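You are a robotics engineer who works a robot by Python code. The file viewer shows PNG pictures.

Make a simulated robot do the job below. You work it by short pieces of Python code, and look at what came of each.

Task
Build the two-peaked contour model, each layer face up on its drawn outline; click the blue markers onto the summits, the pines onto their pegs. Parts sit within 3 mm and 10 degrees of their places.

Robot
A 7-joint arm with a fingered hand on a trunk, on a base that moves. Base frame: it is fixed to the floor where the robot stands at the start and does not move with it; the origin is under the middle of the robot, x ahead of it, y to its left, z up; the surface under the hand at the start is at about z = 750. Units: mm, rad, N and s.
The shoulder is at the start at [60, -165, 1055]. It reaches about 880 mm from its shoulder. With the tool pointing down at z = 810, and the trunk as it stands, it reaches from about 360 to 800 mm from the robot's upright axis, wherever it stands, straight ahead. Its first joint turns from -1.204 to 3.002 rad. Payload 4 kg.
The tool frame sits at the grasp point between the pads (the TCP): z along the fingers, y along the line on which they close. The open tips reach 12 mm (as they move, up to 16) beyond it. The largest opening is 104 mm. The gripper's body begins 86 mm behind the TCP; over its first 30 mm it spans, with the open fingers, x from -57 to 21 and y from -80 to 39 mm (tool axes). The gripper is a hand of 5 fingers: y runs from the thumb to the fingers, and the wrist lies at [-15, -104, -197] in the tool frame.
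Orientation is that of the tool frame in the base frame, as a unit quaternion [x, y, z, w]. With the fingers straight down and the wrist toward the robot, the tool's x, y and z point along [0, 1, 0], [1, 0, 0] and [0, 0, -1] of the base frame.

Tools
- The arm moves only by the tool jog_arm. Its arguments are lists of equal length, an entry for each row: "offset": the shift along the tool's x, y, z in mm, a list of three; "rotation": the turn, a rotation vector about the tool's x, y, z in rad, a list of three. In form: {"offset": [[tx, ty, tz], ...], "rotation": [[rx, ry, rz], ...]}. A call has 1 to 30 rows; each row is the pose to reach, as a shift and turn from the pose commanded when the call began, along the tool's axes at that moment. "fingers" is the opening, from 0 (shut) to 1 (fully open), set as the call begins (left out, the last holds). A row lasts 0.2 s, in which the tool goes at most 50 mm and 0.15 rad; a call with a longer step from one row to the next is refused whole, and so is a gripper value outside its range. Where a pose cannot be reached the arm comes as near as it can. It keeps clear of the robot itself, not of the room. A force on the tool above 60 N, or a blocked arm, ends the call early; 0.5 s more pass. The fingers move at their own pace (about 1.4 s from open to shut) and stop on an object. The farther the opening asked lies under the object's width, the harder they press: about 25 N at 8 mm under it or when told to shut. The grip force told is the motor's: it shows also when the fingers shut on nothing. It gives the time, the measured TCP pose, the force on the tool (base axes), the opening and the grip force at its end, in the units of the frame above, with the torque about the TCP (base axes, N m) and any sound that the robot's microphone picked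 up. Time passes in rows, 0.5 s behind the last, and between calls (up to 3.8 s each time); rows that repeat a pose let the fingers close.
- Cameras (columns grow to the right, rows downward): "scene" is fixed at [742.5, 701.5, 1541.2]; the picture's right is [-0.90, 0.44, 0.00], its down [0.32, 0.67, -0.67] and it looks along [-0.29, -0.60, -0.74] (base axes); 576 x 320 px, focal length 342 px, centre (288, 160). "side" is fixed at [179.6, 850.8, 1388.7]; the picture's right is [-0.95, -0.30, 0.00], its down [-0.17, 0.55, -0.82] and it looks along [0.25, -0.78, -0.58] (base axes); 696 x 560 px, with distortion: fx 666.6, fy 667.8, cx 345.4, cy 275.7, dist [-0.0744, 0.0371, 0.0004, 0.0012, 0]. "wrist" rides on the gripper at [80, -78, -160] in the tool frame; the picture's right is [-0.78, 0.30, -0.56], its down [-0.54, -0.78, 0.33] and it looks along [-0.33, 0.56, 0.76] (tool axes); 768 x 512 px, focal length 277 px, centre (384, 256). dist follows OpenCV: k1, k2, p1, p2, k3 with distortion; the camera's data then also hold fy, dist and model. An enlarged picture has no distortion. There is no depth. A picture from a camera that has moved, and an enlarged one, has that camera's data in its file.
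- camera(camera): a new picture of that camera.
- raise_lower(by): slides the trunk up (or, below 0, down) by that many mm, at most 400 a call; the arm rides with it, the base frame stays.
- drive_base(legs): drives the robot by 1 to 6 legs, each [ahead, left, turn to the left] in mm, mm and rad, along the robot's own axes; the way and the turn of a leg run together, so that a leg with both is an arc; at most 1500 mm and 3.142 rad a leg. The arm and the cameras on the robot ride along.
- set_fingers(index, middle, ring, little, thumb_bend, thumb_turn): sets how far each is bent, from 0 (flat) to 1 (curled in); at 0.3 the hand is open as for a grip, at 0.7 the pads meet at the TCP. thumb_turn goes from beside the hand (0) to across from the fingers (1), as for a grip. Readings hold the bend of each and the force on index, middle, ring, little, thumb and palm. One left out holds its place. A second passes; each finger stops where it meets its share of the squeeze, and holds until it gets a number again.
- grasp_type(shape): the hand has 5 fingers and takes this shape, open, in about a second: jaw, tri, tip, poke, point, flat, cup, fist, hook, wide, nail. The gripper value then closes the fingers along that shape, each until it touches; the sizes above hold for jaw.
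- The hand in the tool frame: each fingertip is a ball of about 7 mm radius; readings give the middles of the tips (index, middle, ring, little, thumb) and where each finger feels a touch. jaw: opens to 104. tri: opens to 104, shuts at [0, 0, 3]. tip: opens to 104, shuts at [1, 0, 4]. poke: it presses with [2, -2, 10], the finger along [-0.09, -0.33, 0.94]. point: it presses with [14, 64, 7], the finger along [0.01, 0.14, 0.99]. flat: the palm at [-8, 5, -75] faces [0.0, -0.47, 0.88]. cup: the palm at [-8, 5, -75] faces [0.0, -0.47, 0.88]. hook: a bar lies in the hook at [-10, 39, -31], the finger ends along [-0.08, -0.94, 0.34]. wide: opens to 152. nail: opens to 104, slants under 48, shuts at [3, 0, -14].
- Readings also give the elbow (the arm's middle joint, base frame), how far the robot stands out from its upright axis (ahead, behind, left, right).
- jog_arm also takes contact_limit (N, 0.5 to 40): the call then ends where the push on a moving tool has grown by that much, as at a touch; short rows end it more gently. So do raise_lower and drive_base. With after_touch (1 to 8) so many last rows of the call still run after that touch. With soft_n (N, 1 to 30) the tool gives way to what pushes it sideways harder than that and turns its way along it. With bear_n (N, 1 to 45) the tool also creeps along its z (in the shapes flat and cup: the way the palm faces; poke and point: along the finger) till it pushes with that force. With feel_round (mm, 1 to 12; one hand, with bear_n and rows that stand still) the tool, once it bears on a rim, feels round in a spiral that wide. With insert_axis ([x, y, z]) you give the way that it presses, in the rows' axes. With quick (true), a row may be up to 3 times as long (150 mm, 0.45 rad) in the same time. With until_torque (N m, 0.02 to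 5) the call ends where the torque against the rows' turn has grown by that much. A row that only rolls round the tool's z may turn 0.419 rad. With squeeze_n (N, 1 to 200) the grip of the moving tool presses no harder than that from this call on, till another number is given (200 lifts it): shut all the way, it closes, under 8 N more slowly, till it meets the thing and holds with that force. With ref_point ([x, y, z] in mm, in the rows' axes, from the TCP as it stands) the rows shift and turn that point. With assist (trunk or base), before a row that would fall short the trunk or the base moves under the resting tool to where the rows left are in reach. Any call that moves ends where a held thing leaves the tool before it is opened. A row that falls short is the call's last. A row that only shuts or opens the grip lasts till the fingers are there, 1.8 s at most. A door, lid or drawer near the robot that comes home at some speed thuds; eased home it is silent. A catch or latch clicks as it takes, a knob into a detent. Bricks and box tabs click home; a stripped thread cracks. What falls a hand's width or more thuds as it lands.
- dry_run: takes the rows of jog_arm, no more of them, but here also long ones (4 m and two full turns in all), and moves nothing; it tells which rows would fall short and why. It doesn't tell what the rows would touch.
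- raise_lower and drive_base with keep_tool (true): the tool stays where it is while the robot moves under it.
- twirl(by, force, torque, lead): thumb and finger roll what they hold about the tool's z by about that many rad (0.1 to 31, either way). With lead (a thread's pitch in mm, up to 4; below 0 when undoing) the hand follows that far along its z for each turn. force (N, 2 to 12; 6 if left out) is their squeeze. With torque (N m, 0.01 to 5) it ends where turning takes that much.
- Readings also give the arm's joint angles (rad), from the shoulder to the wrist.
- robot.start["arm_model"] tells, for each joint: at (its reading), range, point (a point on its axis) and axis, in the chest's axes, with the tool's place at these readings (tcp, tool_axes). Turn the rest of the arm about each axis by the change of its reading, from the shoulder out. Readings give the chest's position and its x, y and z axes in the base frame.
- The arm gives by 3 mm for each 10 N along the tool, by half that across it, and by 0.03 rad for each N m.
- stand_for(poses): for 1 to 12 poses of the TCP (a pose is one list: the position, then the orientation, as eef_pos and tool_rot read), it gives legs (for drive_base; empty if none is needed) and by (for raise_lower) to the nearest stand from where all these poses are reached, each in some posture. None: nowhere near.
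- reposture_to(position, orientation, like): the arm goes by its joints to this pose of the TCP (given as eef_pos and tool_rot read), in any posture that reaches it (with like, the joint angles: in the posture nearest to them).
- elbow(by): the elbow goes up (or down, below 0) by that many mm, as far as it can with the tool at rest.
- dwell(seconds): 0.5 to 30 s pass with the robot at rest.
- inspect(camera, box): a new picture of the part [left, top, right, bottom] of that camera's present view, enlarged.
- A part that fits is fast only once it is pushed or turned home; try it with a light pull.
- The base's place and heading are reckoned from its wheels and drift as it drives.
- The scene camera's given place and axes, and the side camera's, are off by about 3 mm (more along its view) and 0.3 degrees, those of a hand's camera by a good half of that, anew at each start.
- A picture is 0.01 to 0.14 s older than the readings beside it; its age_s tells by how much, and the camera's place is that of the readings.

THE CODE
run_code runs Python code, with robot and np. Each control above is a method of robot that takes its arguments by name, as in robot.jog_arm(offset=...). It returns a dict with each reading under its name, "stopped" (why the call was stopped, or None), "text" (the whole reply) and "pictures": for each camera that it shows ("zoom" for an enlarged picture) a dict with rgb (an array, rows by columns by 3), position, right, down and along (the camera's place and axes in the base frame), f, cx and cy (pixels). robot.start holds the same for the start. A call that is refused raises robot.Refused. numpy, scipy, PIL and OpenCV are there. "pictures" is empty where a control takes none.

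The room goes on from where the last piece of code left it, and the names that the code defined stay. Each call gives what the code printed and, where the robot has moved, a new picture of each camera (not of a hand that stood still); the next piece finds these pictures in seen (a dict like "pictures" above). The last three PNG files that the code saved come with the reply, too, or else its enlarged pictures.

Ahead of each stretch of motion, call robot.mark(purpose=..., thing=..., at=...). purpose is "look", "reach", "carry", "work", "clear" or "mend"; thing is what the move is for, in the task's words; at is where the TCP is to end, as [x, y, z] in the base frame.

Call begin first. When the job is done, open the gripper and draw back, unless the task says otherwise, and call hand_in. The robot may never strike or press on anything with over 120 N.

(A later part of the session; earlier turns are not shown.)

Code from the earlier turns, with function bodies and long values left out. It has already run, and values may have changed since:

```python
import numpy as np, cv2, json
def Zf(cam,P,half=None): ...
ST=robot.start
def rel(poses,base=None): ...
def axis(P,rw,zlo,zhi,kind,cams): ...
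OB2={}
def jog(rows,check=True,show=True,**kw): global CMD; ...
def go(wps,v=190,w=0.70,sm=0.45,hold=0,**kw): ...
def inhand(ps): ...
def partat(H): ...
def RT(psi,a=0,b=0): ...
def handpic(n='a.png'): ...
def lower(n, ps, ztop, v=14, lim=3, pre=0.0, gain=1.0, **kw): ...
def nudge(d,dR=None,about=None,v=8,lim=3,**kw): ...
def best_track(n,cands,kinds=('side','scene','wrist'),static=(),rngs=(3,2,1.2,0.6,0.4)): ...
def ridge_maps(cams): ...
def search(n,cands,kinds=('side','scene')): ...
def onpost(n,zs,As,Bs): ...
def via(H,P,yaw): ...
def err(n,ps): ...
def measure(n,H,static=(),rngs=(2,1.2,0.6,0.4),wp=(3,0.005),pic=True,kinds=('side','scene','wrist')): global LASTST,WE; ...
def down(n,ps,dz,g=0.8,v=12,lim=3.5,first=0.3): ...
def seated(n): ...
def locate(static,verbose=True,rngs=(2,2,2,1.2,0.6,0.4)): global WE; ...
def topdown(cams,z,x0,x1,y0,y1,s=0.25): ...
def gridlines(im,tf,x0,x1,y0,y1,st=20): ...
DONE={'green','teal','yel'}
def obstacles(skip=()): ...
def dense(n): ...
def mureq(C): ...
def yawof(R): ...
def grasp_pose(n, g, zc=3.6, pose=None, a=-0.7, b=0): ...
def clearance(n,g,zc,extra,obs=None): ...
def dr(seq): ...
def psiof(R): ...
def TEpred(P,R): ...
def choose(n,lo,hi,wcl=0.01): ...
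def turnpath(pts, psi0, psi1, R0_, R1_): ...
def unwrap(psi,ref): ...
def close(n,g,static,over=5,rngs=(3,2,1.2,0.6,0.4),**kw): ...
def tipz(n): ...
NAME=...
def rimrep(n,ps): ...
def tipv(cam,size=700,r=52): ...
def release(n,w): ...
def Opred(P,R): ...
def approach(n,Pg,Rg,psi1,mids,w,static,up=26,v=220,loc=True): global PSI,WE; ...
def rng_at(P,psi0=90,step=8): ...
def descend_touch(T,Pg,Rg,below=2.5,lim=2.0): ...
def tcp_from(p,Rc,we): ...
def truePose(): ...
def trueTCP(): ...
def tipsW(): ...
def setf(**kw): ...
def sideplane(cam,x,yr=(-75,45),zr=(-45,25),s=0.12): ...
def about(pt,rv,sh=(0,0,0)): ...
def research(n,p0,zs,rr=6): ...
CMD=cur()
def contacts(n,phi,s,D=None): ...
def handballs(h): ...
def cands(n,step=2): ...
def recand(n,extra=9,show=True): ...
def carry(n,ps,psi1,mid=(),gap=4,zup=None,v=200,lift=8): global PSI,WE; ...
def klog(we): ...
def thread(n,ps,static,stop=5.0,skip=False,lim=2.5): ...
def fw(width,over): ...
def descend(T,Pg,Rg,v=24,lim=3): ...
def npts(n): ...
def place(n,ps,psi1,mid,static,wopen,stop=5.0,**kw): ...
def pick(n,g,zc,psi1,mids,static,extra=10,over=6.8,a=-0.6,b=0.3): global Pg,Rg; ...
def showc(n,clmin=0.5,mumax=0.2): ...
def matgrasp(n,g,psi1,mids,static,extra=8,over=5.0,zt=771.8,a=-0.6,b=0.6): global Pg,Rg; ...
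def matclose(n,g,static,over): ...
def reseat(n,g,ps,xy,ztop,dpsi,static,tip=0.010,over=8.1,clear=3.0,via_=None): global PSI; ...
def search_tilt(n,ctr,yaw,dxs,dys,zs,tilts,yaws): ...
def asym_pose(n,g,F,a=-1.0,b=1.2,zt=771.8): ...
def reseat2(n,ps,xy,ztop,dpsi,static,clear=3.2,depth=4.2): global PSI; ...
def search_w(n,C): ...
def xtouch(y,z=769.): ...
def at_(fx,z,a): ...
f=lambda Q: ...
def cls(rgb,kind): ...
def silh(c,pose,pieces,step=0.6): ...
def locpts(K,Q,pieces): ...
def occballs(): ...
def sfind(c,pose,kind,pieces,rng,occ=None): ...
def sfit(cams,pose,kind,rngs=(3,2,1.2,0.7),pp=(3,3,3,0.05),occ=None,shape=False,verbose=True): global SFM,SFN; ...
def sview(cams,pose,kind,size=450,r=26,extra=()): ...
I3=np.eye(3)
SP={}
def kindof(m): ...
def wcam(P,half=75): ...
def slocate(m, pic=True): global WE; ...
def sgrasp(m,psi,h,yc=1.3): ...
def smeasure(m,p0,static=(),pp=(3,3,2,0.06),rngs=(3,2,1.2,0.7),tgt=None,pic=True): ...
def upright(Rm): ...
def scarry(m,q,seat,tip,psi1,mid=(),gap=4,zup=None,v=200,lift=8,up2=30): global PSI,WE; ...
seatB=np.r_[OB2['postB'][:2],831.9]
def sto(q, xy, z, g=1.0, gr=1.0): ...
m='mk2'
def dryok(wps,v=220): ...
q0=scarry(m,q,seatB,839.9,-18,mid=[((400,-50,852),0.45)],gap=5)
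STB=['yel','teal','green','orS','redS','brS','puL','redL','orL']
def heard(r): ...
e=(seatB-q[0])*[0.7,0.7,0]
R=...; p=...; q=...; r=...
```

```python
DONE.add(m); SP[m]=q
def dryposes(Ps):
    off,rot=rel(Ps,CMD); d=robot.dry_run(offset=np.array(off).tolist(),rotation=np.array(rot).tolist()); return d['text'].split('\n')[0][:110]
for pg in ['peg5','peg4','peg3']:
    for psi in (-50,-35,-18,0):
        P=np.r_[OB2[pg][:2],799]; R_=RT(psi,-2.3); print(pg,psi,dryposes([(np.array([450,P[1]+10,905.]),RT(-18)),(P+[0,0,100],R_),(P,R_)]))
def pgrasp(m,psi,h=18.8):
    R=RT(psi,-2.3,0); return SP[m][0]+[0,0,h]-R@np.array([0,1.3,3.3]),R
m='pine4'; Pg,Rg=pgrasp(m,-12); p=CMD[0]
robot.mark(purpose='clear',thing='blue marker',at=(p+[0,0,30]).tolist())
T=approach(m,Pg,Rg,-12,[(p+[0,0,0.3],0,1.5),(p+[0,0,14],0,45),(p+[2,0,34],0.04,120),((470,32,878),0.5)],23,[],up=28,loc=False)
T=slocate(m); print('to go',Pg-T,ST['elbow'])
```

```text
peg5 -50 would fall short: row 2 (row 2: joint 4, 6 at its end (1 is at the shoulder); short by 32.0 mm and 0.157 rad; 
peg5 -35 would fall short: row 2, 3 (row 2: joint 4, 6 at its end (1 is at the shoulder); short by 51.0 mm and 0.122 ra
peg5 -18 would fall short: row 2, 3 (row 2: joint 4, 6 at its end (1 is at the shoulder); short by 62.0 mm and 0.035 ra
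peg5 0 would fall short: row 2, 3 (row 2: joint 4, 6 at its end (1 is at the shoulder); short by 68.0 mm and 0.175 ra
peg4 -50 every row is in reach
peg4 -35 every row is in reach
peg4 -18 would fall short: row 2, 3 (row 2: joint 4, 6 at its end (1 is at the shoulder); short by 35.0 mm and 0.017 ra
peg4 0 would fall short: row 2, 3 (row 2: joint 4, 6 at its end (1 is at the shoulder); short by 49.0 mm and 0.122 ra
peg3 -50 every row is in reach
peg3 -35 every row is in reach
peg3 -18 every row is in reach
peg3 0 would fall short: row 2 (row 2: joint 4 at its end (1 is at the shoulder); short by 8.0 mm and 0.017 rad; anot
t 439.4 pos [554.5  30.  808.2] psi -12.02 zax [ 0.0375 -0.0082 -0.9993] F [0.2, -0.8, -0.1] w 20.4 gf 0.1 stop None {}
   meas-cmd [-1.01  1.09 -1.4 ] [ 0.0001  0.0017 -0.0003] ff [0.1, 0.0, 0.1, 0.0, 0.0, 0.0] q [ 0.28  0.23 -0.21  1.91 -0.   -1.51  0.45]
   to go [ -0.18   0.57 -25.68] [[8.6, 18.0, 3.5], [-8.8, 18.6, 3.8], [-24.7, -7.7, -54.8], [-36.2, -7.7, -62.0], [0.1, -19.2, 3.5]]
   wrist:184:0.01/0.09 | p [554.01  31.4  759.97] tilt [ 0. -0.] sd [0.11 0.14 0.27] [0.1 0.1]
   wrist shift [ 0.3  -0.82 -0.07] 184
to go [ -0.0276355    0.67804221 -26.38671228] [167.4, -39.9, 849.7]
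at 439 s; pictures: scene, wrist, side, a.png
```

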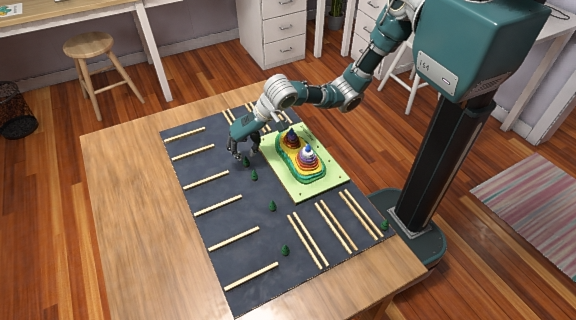

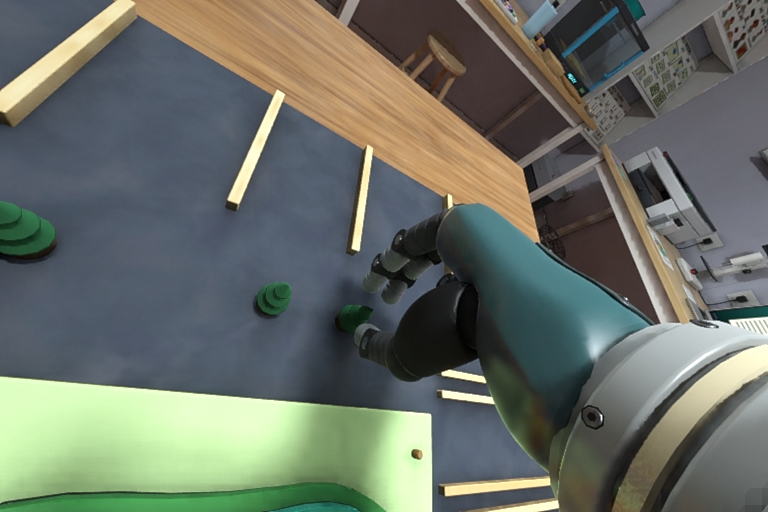

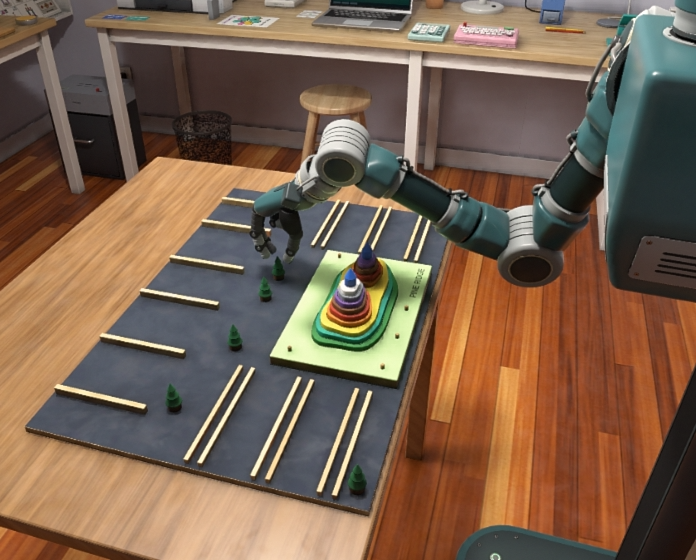

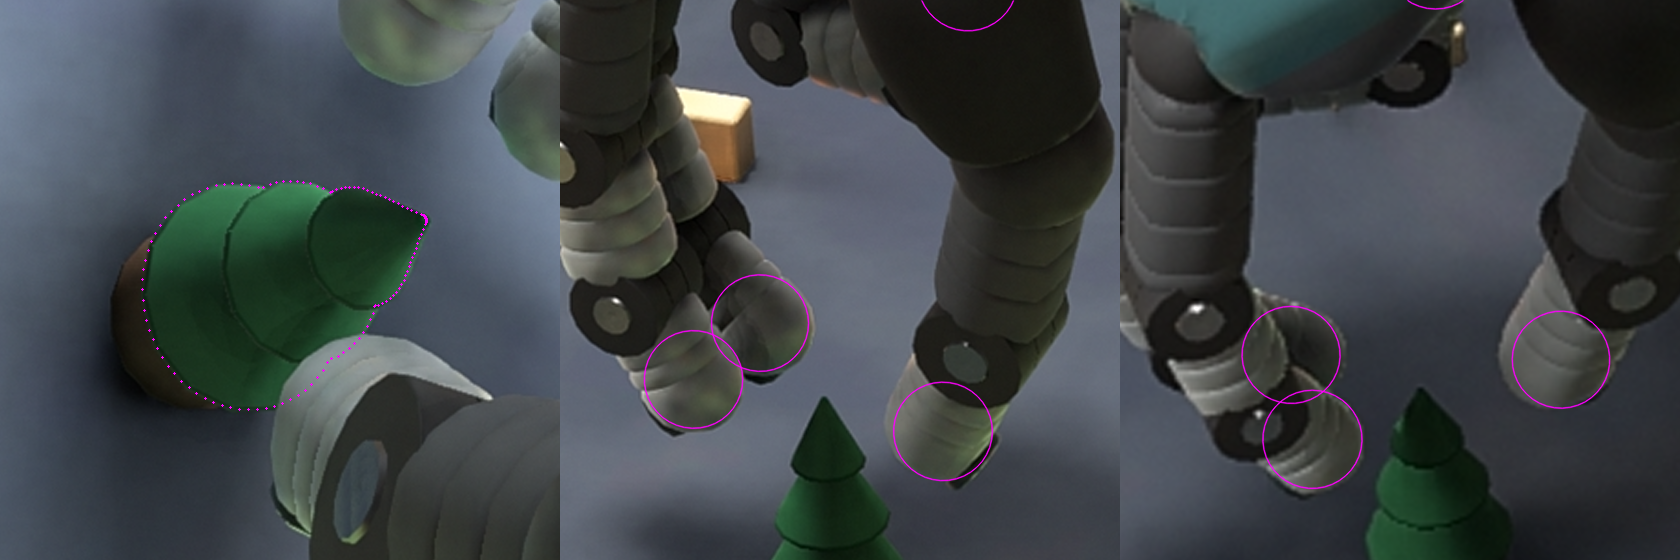

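```python
def pclose(m,over=5.6):
    T_,R_=truePose(); Rc=Rg@R_.T@CMD[1]; d=Pg-T_; p=CMD[0]
    r=go([(p+d*[1,1,0.4],Rc,25),(p+d,Rc,25)],sm=0.35,contact_limit=2.5)
    T=slocate(m,pic=False); print('left',Pg-T)
    if r['stopped'] or np.abs(Pg-T).max()>2.6: print('check'); return None
    d=Pg-T; d=d*(np.abs(d)>0.7); o=CMD[1].T@d
    r=jog(np.array([np.r_[o,0,0,0]]*3),fingers=fw(12.3,over)); print(r['fingertips'][:2],r['fingertips'][4],r.get('touch'))
    return smeasure(m,SP[m],pp=(3,3,1.0,0.08),rngs=(4,3,2,1.2,0.7))
q=pclose(m)
am=robot.start['arm_model']; print(am)
```

```text
t 441.3 pos [553.6  30.3 781.4] psi -11.54 zax [ 0.0366 -0.0037 -0.9993] F [0.2, 0.1, 0.9] w 20.4 gf 0.0 stop None {}
   meas-cmd [-1.88  0.71 -1.82] [0.0053 0.0021 0.0046] ff [0.1, 0.0, 0.0, 0.0, 0.0, 0.0] q [ 0.24  0.23 -0.22  1.87 -0.01 -1.43  0.45]
   wrist:151:-0.01/0.08 | p [553.34  31.76 759.98] tilt [ 0. -0.] sd [0.12 0.16 0.26] [0.1 0.1]
   wrist shift [ 0.97 -1.18 -0.09] 151
left [-0.46676591 -0.07421745 -0.23165134]
t 442.9 pos [553.7  30.5 781.7] psi -11.54 zax [ 0.0379 -0.0052 -0.9993] F [0.1, 0.3, 0.3] w 9.2 gf 14.2 stop None {}
   meas-cmd [-1.78  0.91 -1.52] [0.0038 0.0008 0.0046] ff [8.7, 10.4, 0.1, 0.1, 12.7, 0.1] q [ 0.24  0.23 -0.22  1.87 -0.01 -1.43  0.45]
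[[8.7, 8.2, 2.7], [-9.2, 12.4, 4.4]] [0.1, -11.0, 1.9] [[6.2, 6.2, 3.3], [-6.1, 8.1, 6.0], None, None, [-0.1, -7.1, 2.6]]
   side:135:0.11/0.13 scene:98:-0.03/0.07 wrist:130:-0.04/0.07 | p [553.43  33.57 761.42] tilt [ 4.4 -8.4] sd [0.15 0.13 0.08] [0.2 0.3]
   tips in its frame [[8.5, 7.2, 18.6], [9.1, -11.2, 19.8], [-12.0, 2.6, 17.7]]
{'at': [1.13603, 0.5997, -0.68138, 2.13, 0.85661, -2.01568, 0.95888], 'range': [[-1.15192, 2.96706], [-0.40143, 2.56563], [-2.56563, 2.56563], [0.03491, 2.51327], [-2.86234, 2.86234], [-2.00713, 2.00713], [-3.00197, 3.00197]], 'point': [[57.3, -92.6, 0.3], [57.3, -162.6, 0.4], [133.8, -220.3, -34.7], [325.1, -344.4, -105.6], [360.3, -272.5, -38.7], [393.3, -111.1, 103.5], [426.6, -111.2, 59.7]], 'axis': [[0.0, -1.0, 0.0023], [-0.4189, -0.002, -0.908], [0.7496, -0.5652, -0.3446], [-0.1342, -0.6394, 0.757], [0.1519, 0.7417, 0.6534], [0.6521, -0.5719, 0.4976], [0.6051, -0.0028, -0.7962]], 'slides': [False, False, False, False, False, False, False], 'tcp': [498.6, -96.8, -93.4], 'tool_axes': [[-0.0007, 1.0, -0.0041], [1.0, 0.0007, 0.0041], [0.0041, -0.0041, -1.0]]}
at 443 s; pictures: scene, wrist, side, a.png
```

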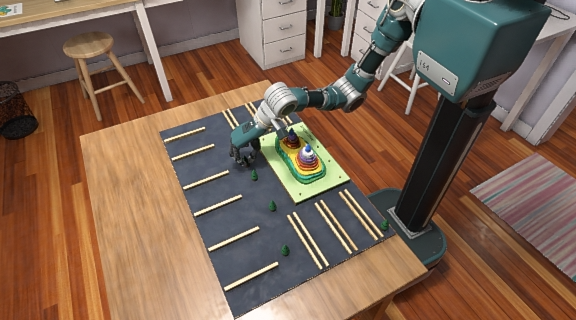

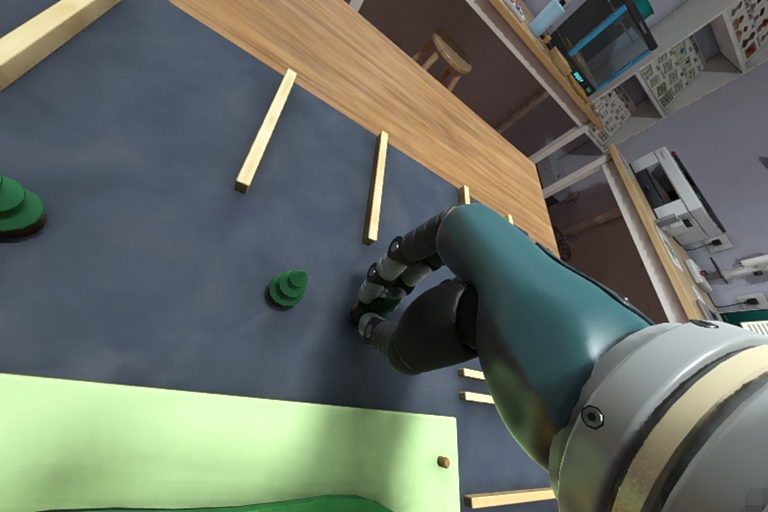

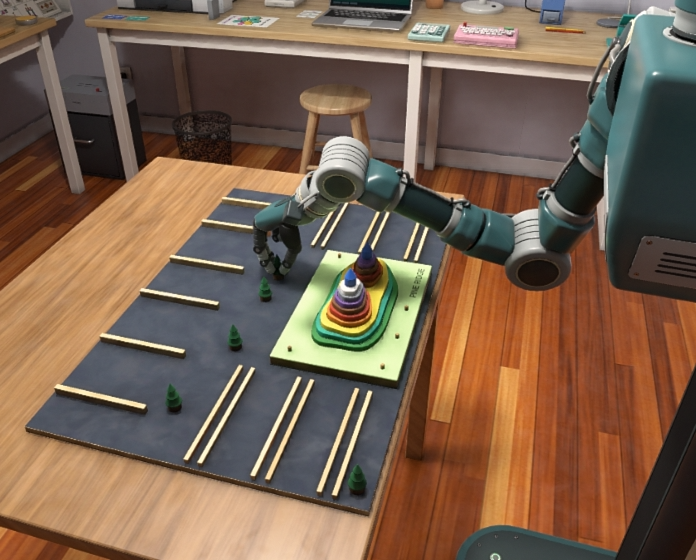

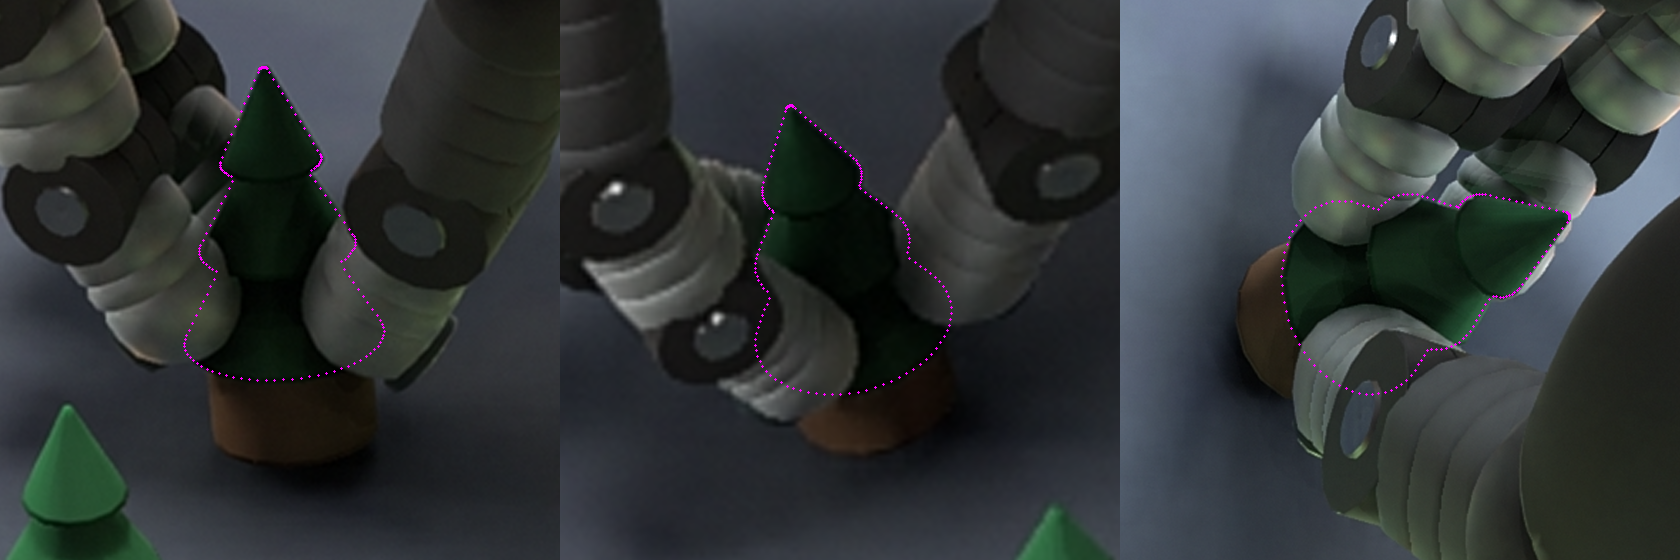

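```python
def pegfit(pg):
    P=OB2[pg].copy(); cams=[Zf(k,P) for k in('side','scene')]
    out=axis(P,5.5,777.5,781,'wood',cams); print(pg,P.round(2),out); return cams
seat=np.r_[OB2['peg2'][:2],775.9]; TIP=782.9
q0=scarry(m,q,seat,TIP,-14,gap=5,up2=32)
STP=['yel','teal','green','orS','redS','brS']
q=smeasure(m,q0,static=STP,rngs=(5,4,3,2,1.2,0.7),pp=(3,3,2,0.1),tgt=seat); print('off',(q[0]-seat).round(2))
```

```text
t 444.9 pos [471.5 -36.3 806.2] psi -12.86 zax [ 0.1063 -0.1571 -0.9818] F [-0.2, -0.1, 0.8] w 9.6 gf 14.0 stop None {}
   meas-cmd [-0.16 -0.26 -2.46] [-0.0002  0.0031  0.0017] ff [11.0, 13.4, 0.0, 0.0, 12.7, 0.0] q [-0.01  0.38 -0.14  2.2  -0.08 -1.46  0.46]
[[8.4, 9.5, 3.3], [-9.2, 12.4, 4.4]] [0.1, -11.0, 1.9] [[4.2, 7.2, 3.6], [-5.4, 9.0, 6.2], None, None, [0.2, -6.9, 2.6]]
   TCP error by wrist camera [-1.39  0.26  1.64] 1242
   side:142:0.04/0.06 scene:117:-0.11/0.18 wrist:145:0.07/0.09 | p [470.77 -34.96 786.01] tilt [-0.1 -1.6] sd [0.13 0.12 0.07] [0.2 0.2]
   tips in its frame [[9.1, 8.1, 20.2], [8.4, -9.6, 22.4], [-12.7, 4.1, 19.7]]
off [ 0.21 -0.63 10.11]
at 445 s; pictures: scene, wrist, side, a.png
```

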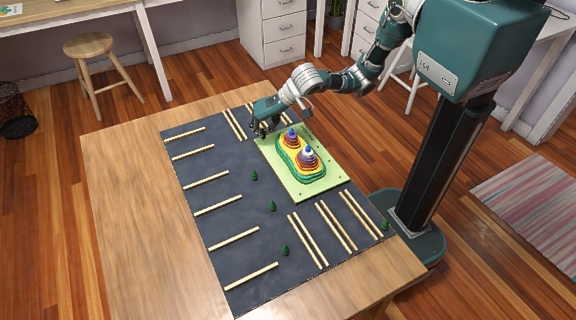

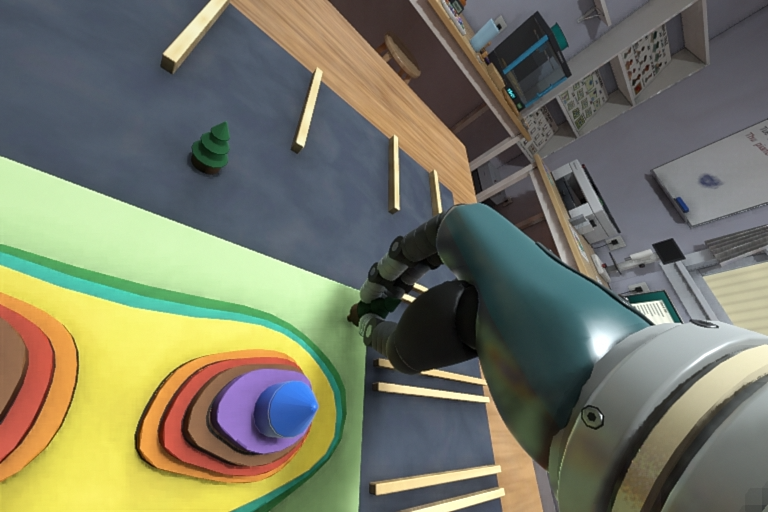

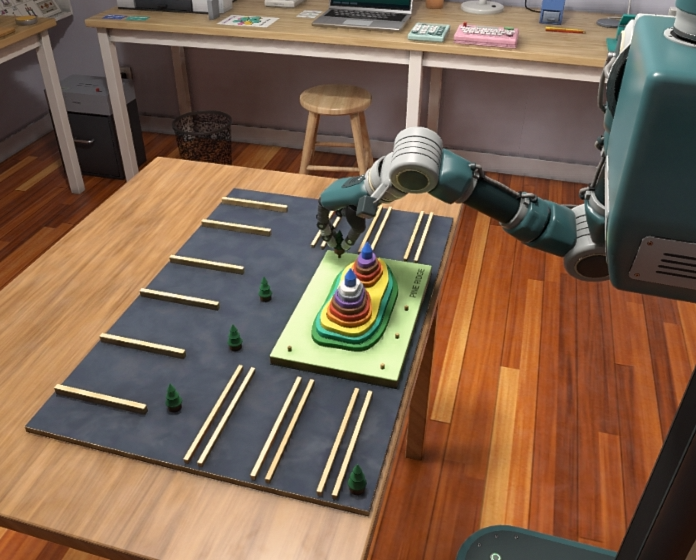

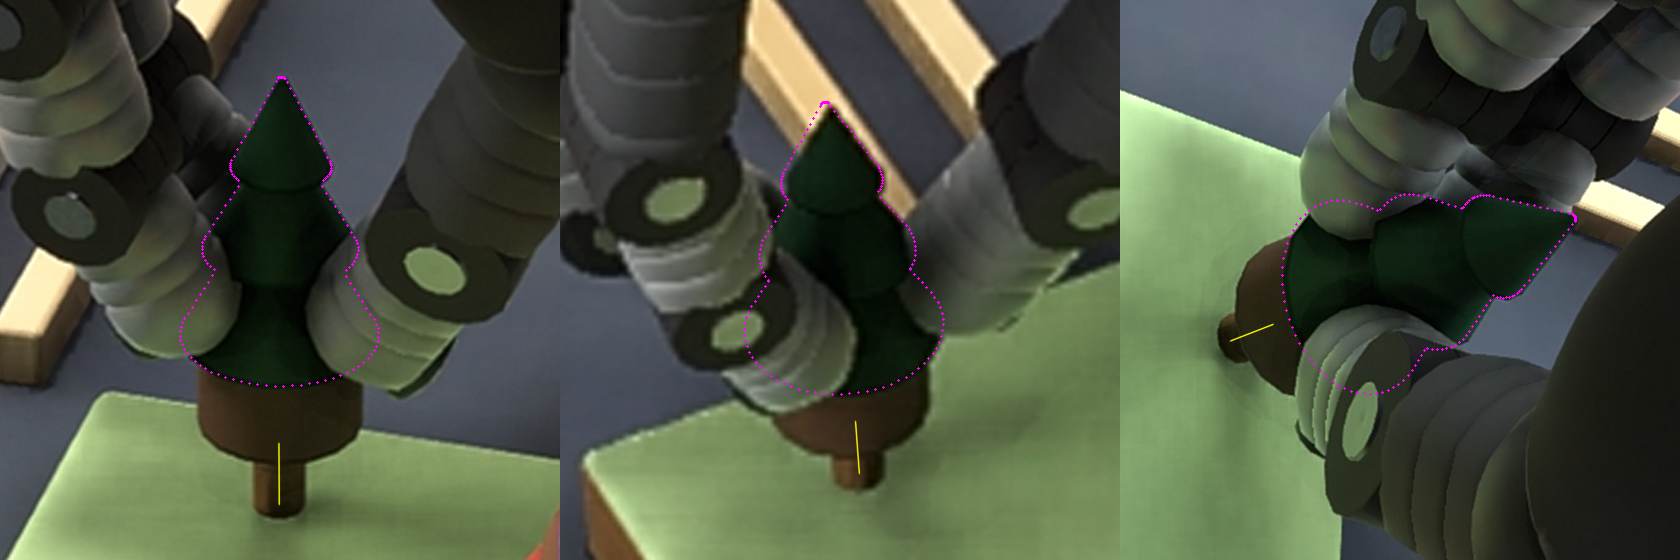

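```python
def spress(m,q,seat,TIP,static,extra=2.0,lim=8,g=0.9):
    robot.mark(purpose='work',thing=NAME[m],at=(CMD[0]-[0,0,q[0][2]-seat[2]]).tolist())
    z1=max(TIP+0.8,q[0][2]-3) if q[0][2]>TIP+1.5 else q[0][2]-0.6
    r=go([(*sto(q,seat[:2],z1,g,g),5),(*sto(q,seat[:2],seat[2]-extra,g,g),7)],w=0.1,sm=0.2,hold=2,contact_limit=lim); print(r.get('mean force'),r.get('touch'))
    q=smeasure(m,(seat+[0,0,0.8],I3),static=static,rngs=(4,3,2,1.2,0.7),tgt=seat); print('off',(q[0]-seat).round(2)); return q,r
q,r=spress(m,q,seat,TIP,STP)
```

```text
t 447.4 pos [471.1 -34.8 804.6] psi -12.53 zax [ 0.1186 -0.185  -0.9756] F [-0.9, -0.4, 1.8] w 9.6 gf 12.0 stop stopped in row 10: the force on the tool changed by as much as was asked; the commanded pose now lies on the row's line, as far along as the tool got {}
   meas-cmd [0. 0. 0.] [0. 0. 0.] ff [6.1, 10.6, 0.0, 0.0, 11.2, 0.0] q [-0.02  0.38 -0.16  2.19 -0.12 -1.44  0.46]
None [[4.9, 5.9, 2.1], [-5.5, 8.8, 5.7], None, None, [-1.4, -6.9, 4.7]]
   TCP error by wrist camera [-0.8   0.08  1.32] 1207
   side:143:0.00/0.08 scene:111:-0.07/0.20 wrist:147:0.15/0.18 | p [472.04 -36.27 782.99] tilt [-1.4  2. ] sd [0.13 0.12 0.08] [0.2 0.2]
   tips in its frame [[9.6, 8.7, 20.7], [8.5, -9.9, 22.1], [-13.5, 4.1, 20.0]]
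off [ 1.47 -1.94  7.09]
at 447 s; pictures: scene, wrist, side, a.png
```

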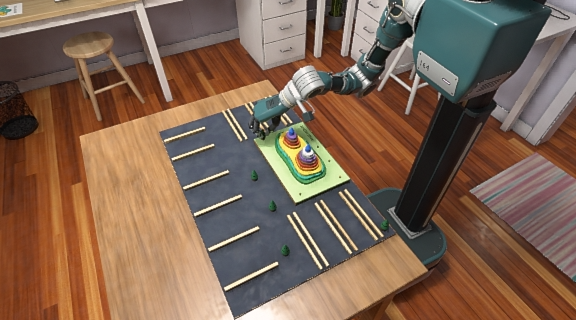

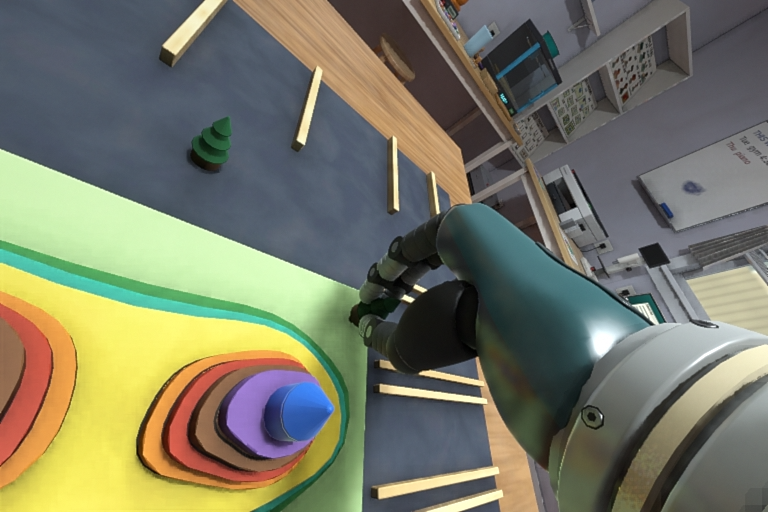

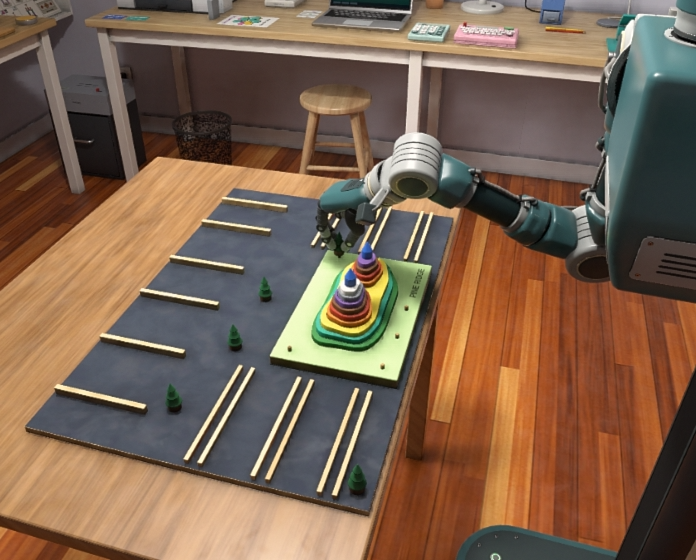

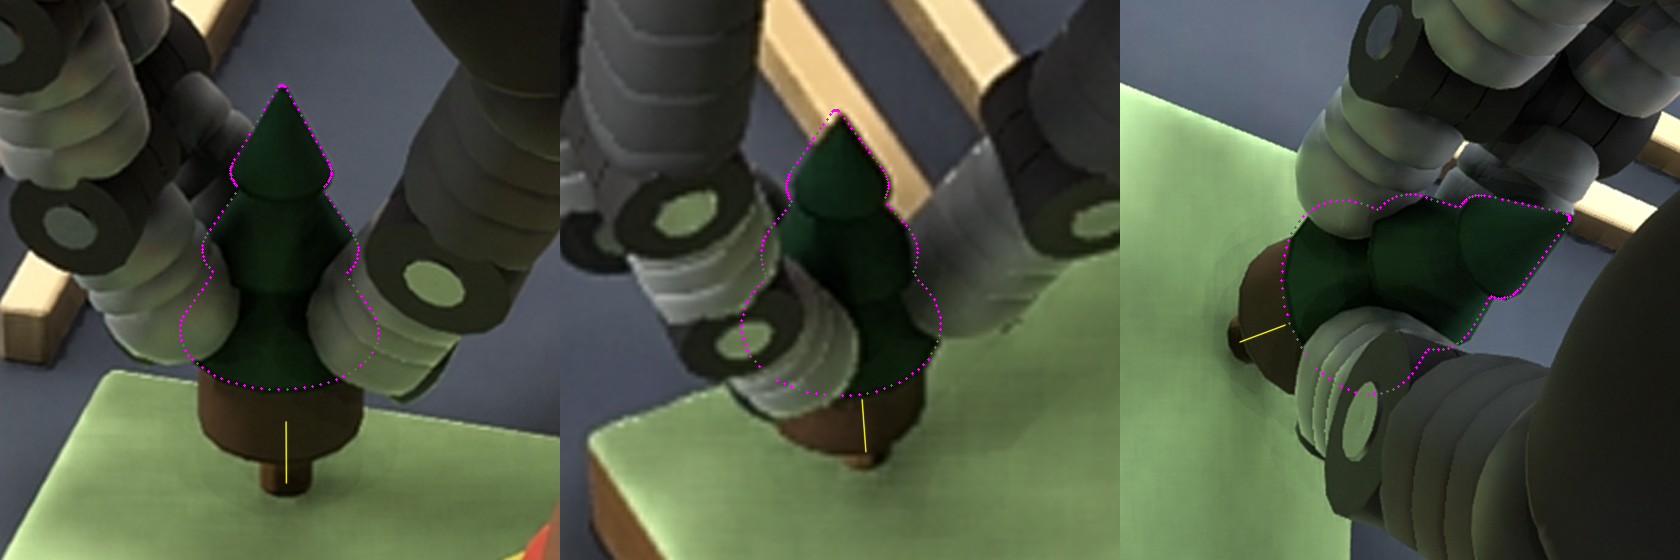

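```python
robot.mark(purpose='mend',thing=NAME[m],at=(CMD[0]+[-1.3,1.7,1.5]).tolist())
H=inhand(q); p,R=CMD; e=(seat-q[0])*[0.85,0.85,0]
r=go([(p+[0,0,1.5],R,5),(p+e+[0,0,1.6],R,4)],sm=0.25)
q=smeasure(m,partat(H),static=STP,rngs=(3,2,1.2,0.7),tgt=seat); print('off',(q[0]-seat).round(2))
```

```text
t 449.1 pos [469.6 -32.  804.8] psi -12.67 zax [ 0.108  -0.1783 -0.978 ] F [-0.3, 0.0, -0.3] w 9.4 gf 13.8 stop None {}
   meas-cmd [-0.25  1.15 -1.4 ] [ 0.0071  0.0105 -0.0018] ff [4.9, 8.6, 0.0, 0.0, 12.6, 0.0] q [-0.01  0.37 -0.17  2.2  -0.12 -1.46  0.46]
   TCP error by wrist camera [-0.82  0.75  1.22] 1192
   side:144:0.01/0.05 scene:101:-0.07/0.17 wrist:141:0.14/0.17 | p [470.66 -34.38 784.22] tilt [-0.4  4.4] sd [0.12 0.12 0.08] [0.2 0.2]
   tips in its frame [[9.6, 9.0, 21.0], [7.0, -10.3, 22.0], [-13.1, 3.4, 19.3]]
off [ 0.09 -0.05  8.32]
at 449 s; pictures: scene, wrist, side, a.png
```

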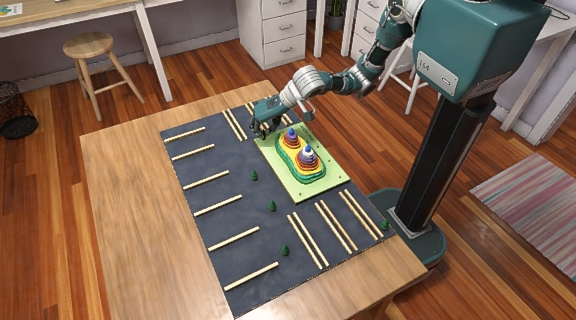

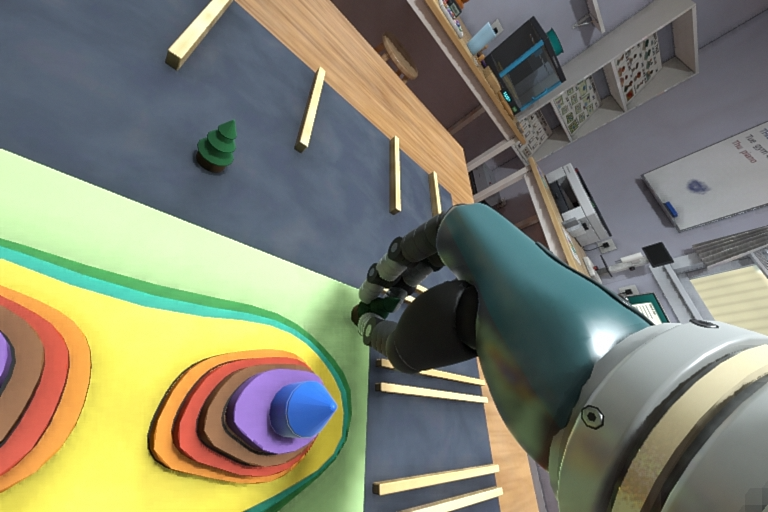

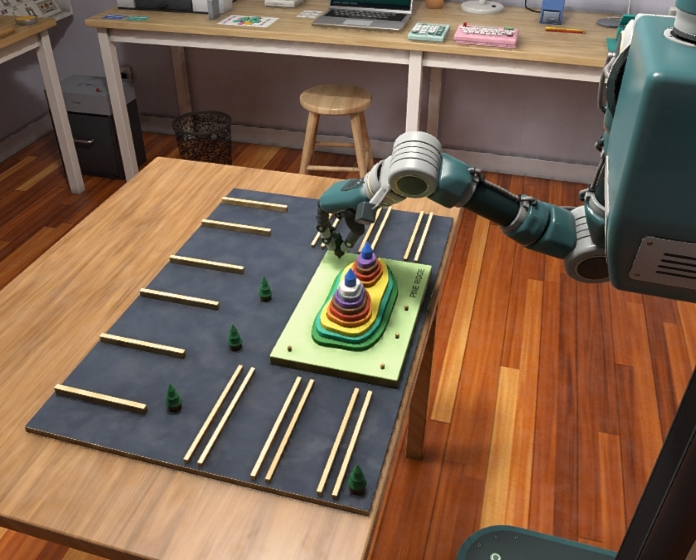

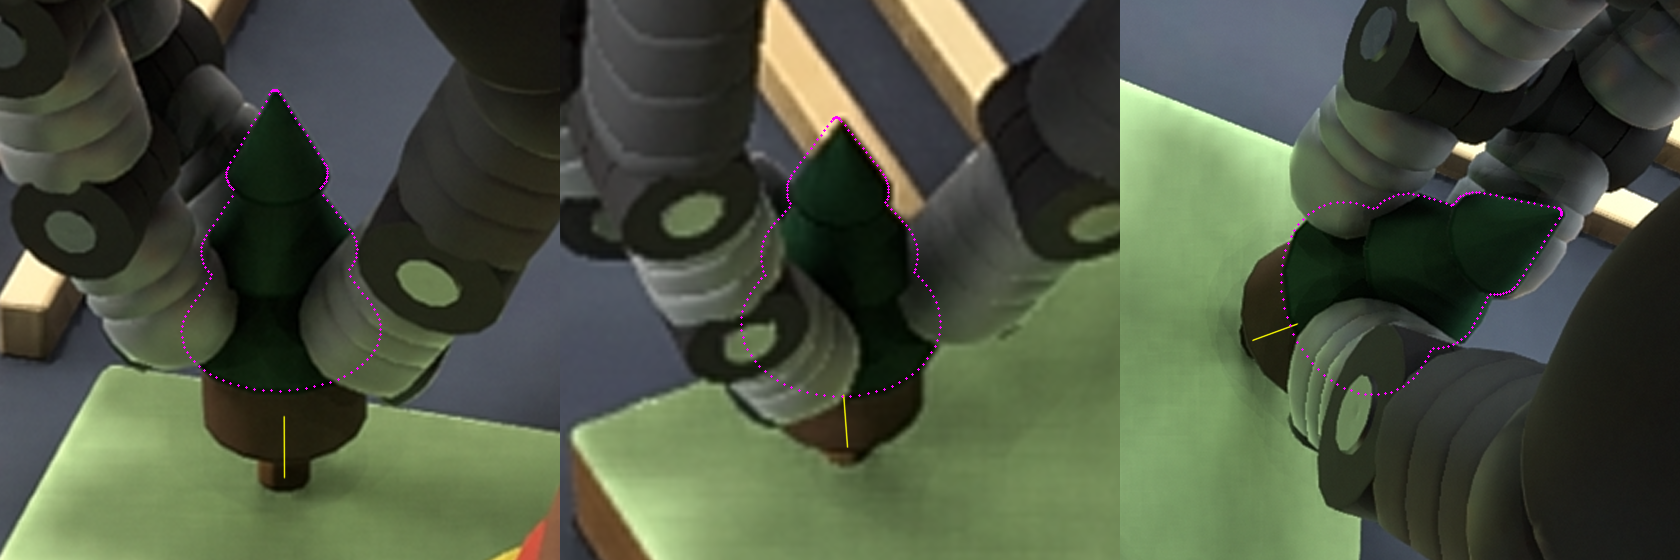

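```python
def spress(m,q,seat,TIP,static,extra=2.0,lim=8,g=0.7):
    robot.mark(purpose='work',thing=NAME[m],at=(CMD[0]-[0,0,q[0][2]-seat[2]]).tolist())
    p,R=CMD; e=(seat-q[0])*[g,g,0]; e=e*(np.linalg.norm(e)>0.2); gap=q[0][2]-TIP; tot=q[0][2]-seat[2]+extra
    lean=-np.r_[q[1][:2,2],0]*0.8*(19 if kindof(m)=='pine' else 9)
    r=go([(p+e-[0,0,max(0.3,gap-0.6)],R,4),(p+e-[0,0,gap+2.5],R,7),(p+e+lean-[0,0,tot],R,7)],w=0.1,sm=0.2,hold=2,contact_limit=lim); print(r.get('mean force'),r.get('touch'))
    q=smeasure(m,(seat+[0,0,0.8 if 'snap' in heard(r) else 4],I3),static=static,rngs=(4,3,2,1.2,0.7),tgt=seat); print('off',(q[0]-seat).round(2)); return q,r
q,r=spress(m,q,seat,TIP,STP)
```

```text
t 451.5 pos [470.  -32.8 796.6] psi -12.68 zax [ 0.1096 -0.177  -0.9781] F [2.2, -0.6, 3.0] w 9.6 gf 13.4 stop None {'heard': 'snap'}
   meas-cmd [0.03 1.53 0.72] [ 0.0083  0.0089 -0.0016] ff [7.5, 13.0, 0.0, 0.0, 12.4, 0.1] q [-0.03  0.37 -0.16  2.18 -0.13 -1.43  0.47]
   !! heard: snap
[2.19, -1.09, 2.8] [[5.5, 7.1, 3.5], [-4.4, 9.7, 6.6], None, None, [-0.9, -5.9, 4.2]]
   TCP error by wrist camera [-0.98  0.41  2.75] 1144
   side:142:0.00/0.06 scene:114:-0.08/0.17 wrist:143:0.10/0.13 | p [470.92 -34.26 776.01] tilt [-0.7  1.3] sd [0.12 0.12 0.07] [0.2 0.2]
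   tips in its frame [[9.3, 8.6, 20.3], [8.2, -9.1, 22.1], [-13.4, 3.2, 20.0]]
off [0.36 0.06 0.11]
at 452 s; pictures: scene, wrist, side, a.png
```

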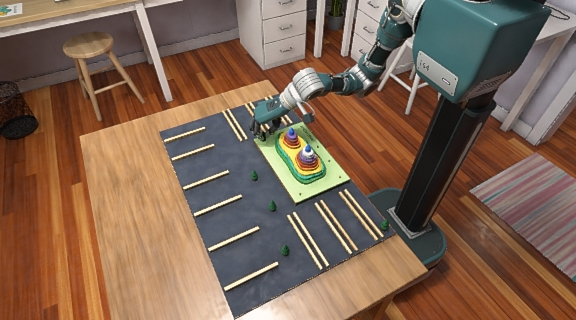

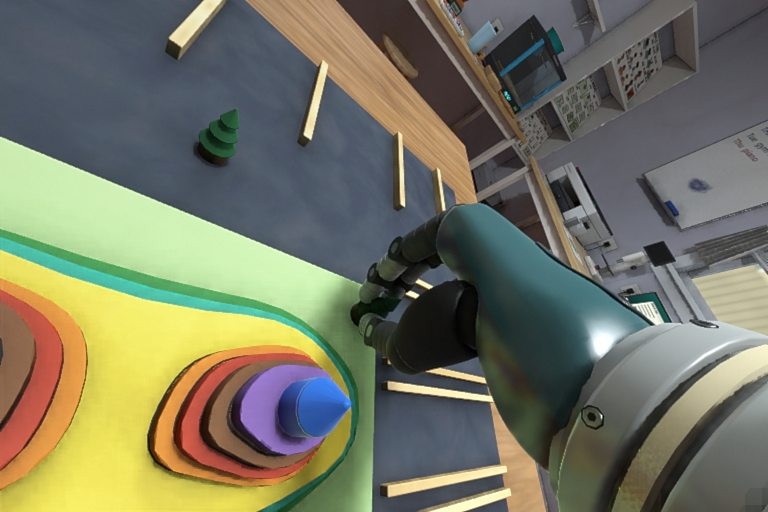

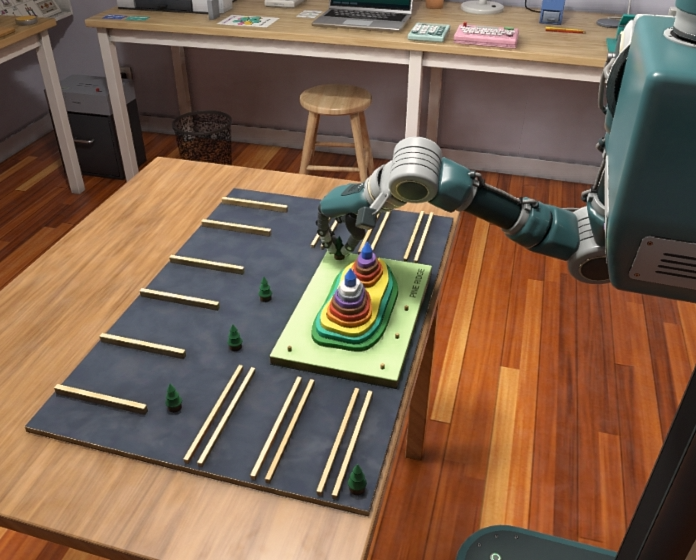

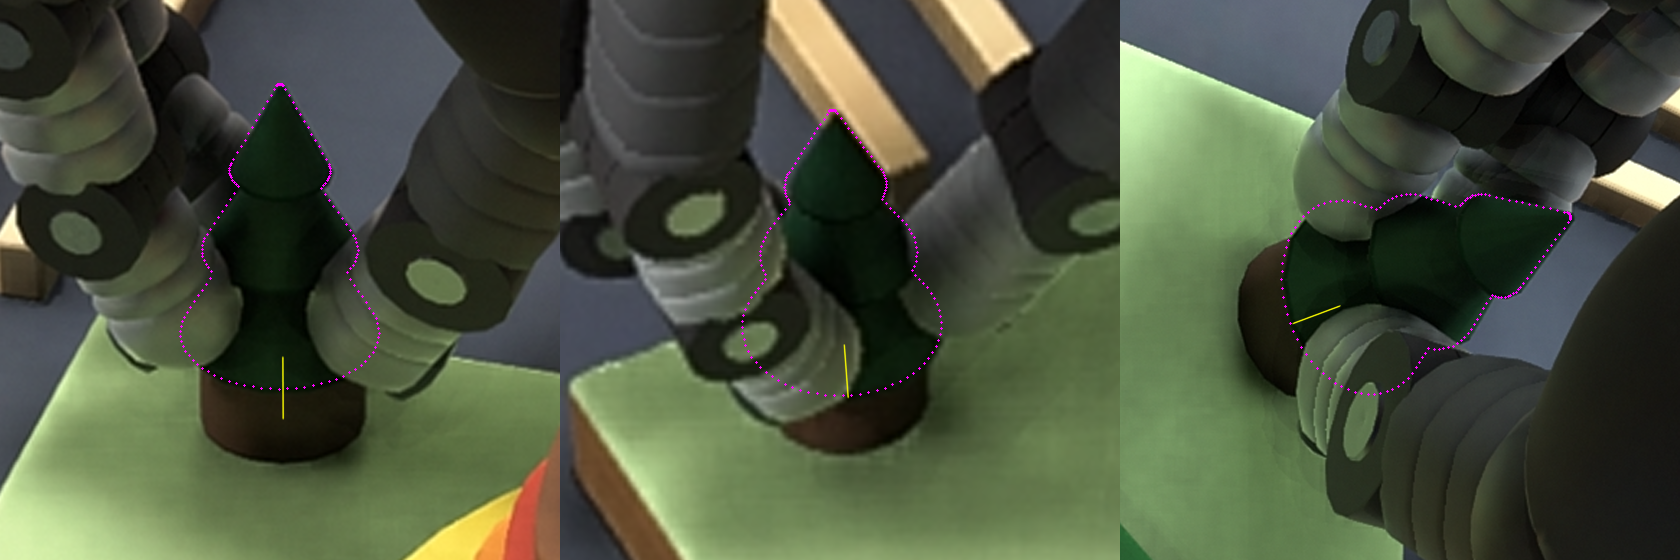

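```python
def spull(m,q,r,seat,static,w=12.6,extra=1.6):
    p,R=CMD; F=np.array(r.get('mean force') or r['force']); d=np.r_[np.clip(F[:2]*0.25,-0.8,0.8),F[2]*0.45+extra]
    r=go([(p,R,1),(p+[0,0,0.1],R,0.4),(p+d,R,5)],sm=0.2,hold=3,fingers=w/103); print('pull',r.get('mean force'),r.get('touch'))
    q=smeasure(m,q,static=static,rngs=(3,2,1.2,0.7),tgt=seat); print('off',(q[0]-seat).round(2)); return q,r
q,r=spull(m,q,r,seat,STP)
```

```text
t 453.9 pos [470.2 -32.7 799. ] psi -12.67 zax [ 0.108  -0.1783 -0.978 ] F [0.3, 0.7, -0.2] w 14.4 gf 5.7 stop None {}
   meas-cmd [-0.31  1.9   0.26] [ 0.0071  0.0105 -0.0018] ff [2.5, 2.4, 0.1, 0.0, 3.6, 0.0] q [-0.03  0.37 -0.16  2.18 -0.12 -1.44  0.46]
pull [0.74, -0.17, -0.19] [[4.6, 8.0, 2.3], [-5.7, 9.0, 3.2], None, None, [-0.2, -6.8, 1.6]]
   TCP error by wrist camera [-2.05  0.57  1.49] 1134
   side:156:0.00/0.05 scene:124:-0.09/0.14 wrist:155:0.09/0.11 | p [470.86 -34.14 776.09] tilt [-0.1 -0.9] sd [0.11 0.11 0.07] [0.2 0.2]
   tips in its frame [[11.2, 6.7, 21.6], [10.1, -8.4, 24.2], [-12.8, 4.5, 20.0]]
off [0.29 0.19 0.19]
at 454 s; pictures: scene, wrist, side, a.png
```

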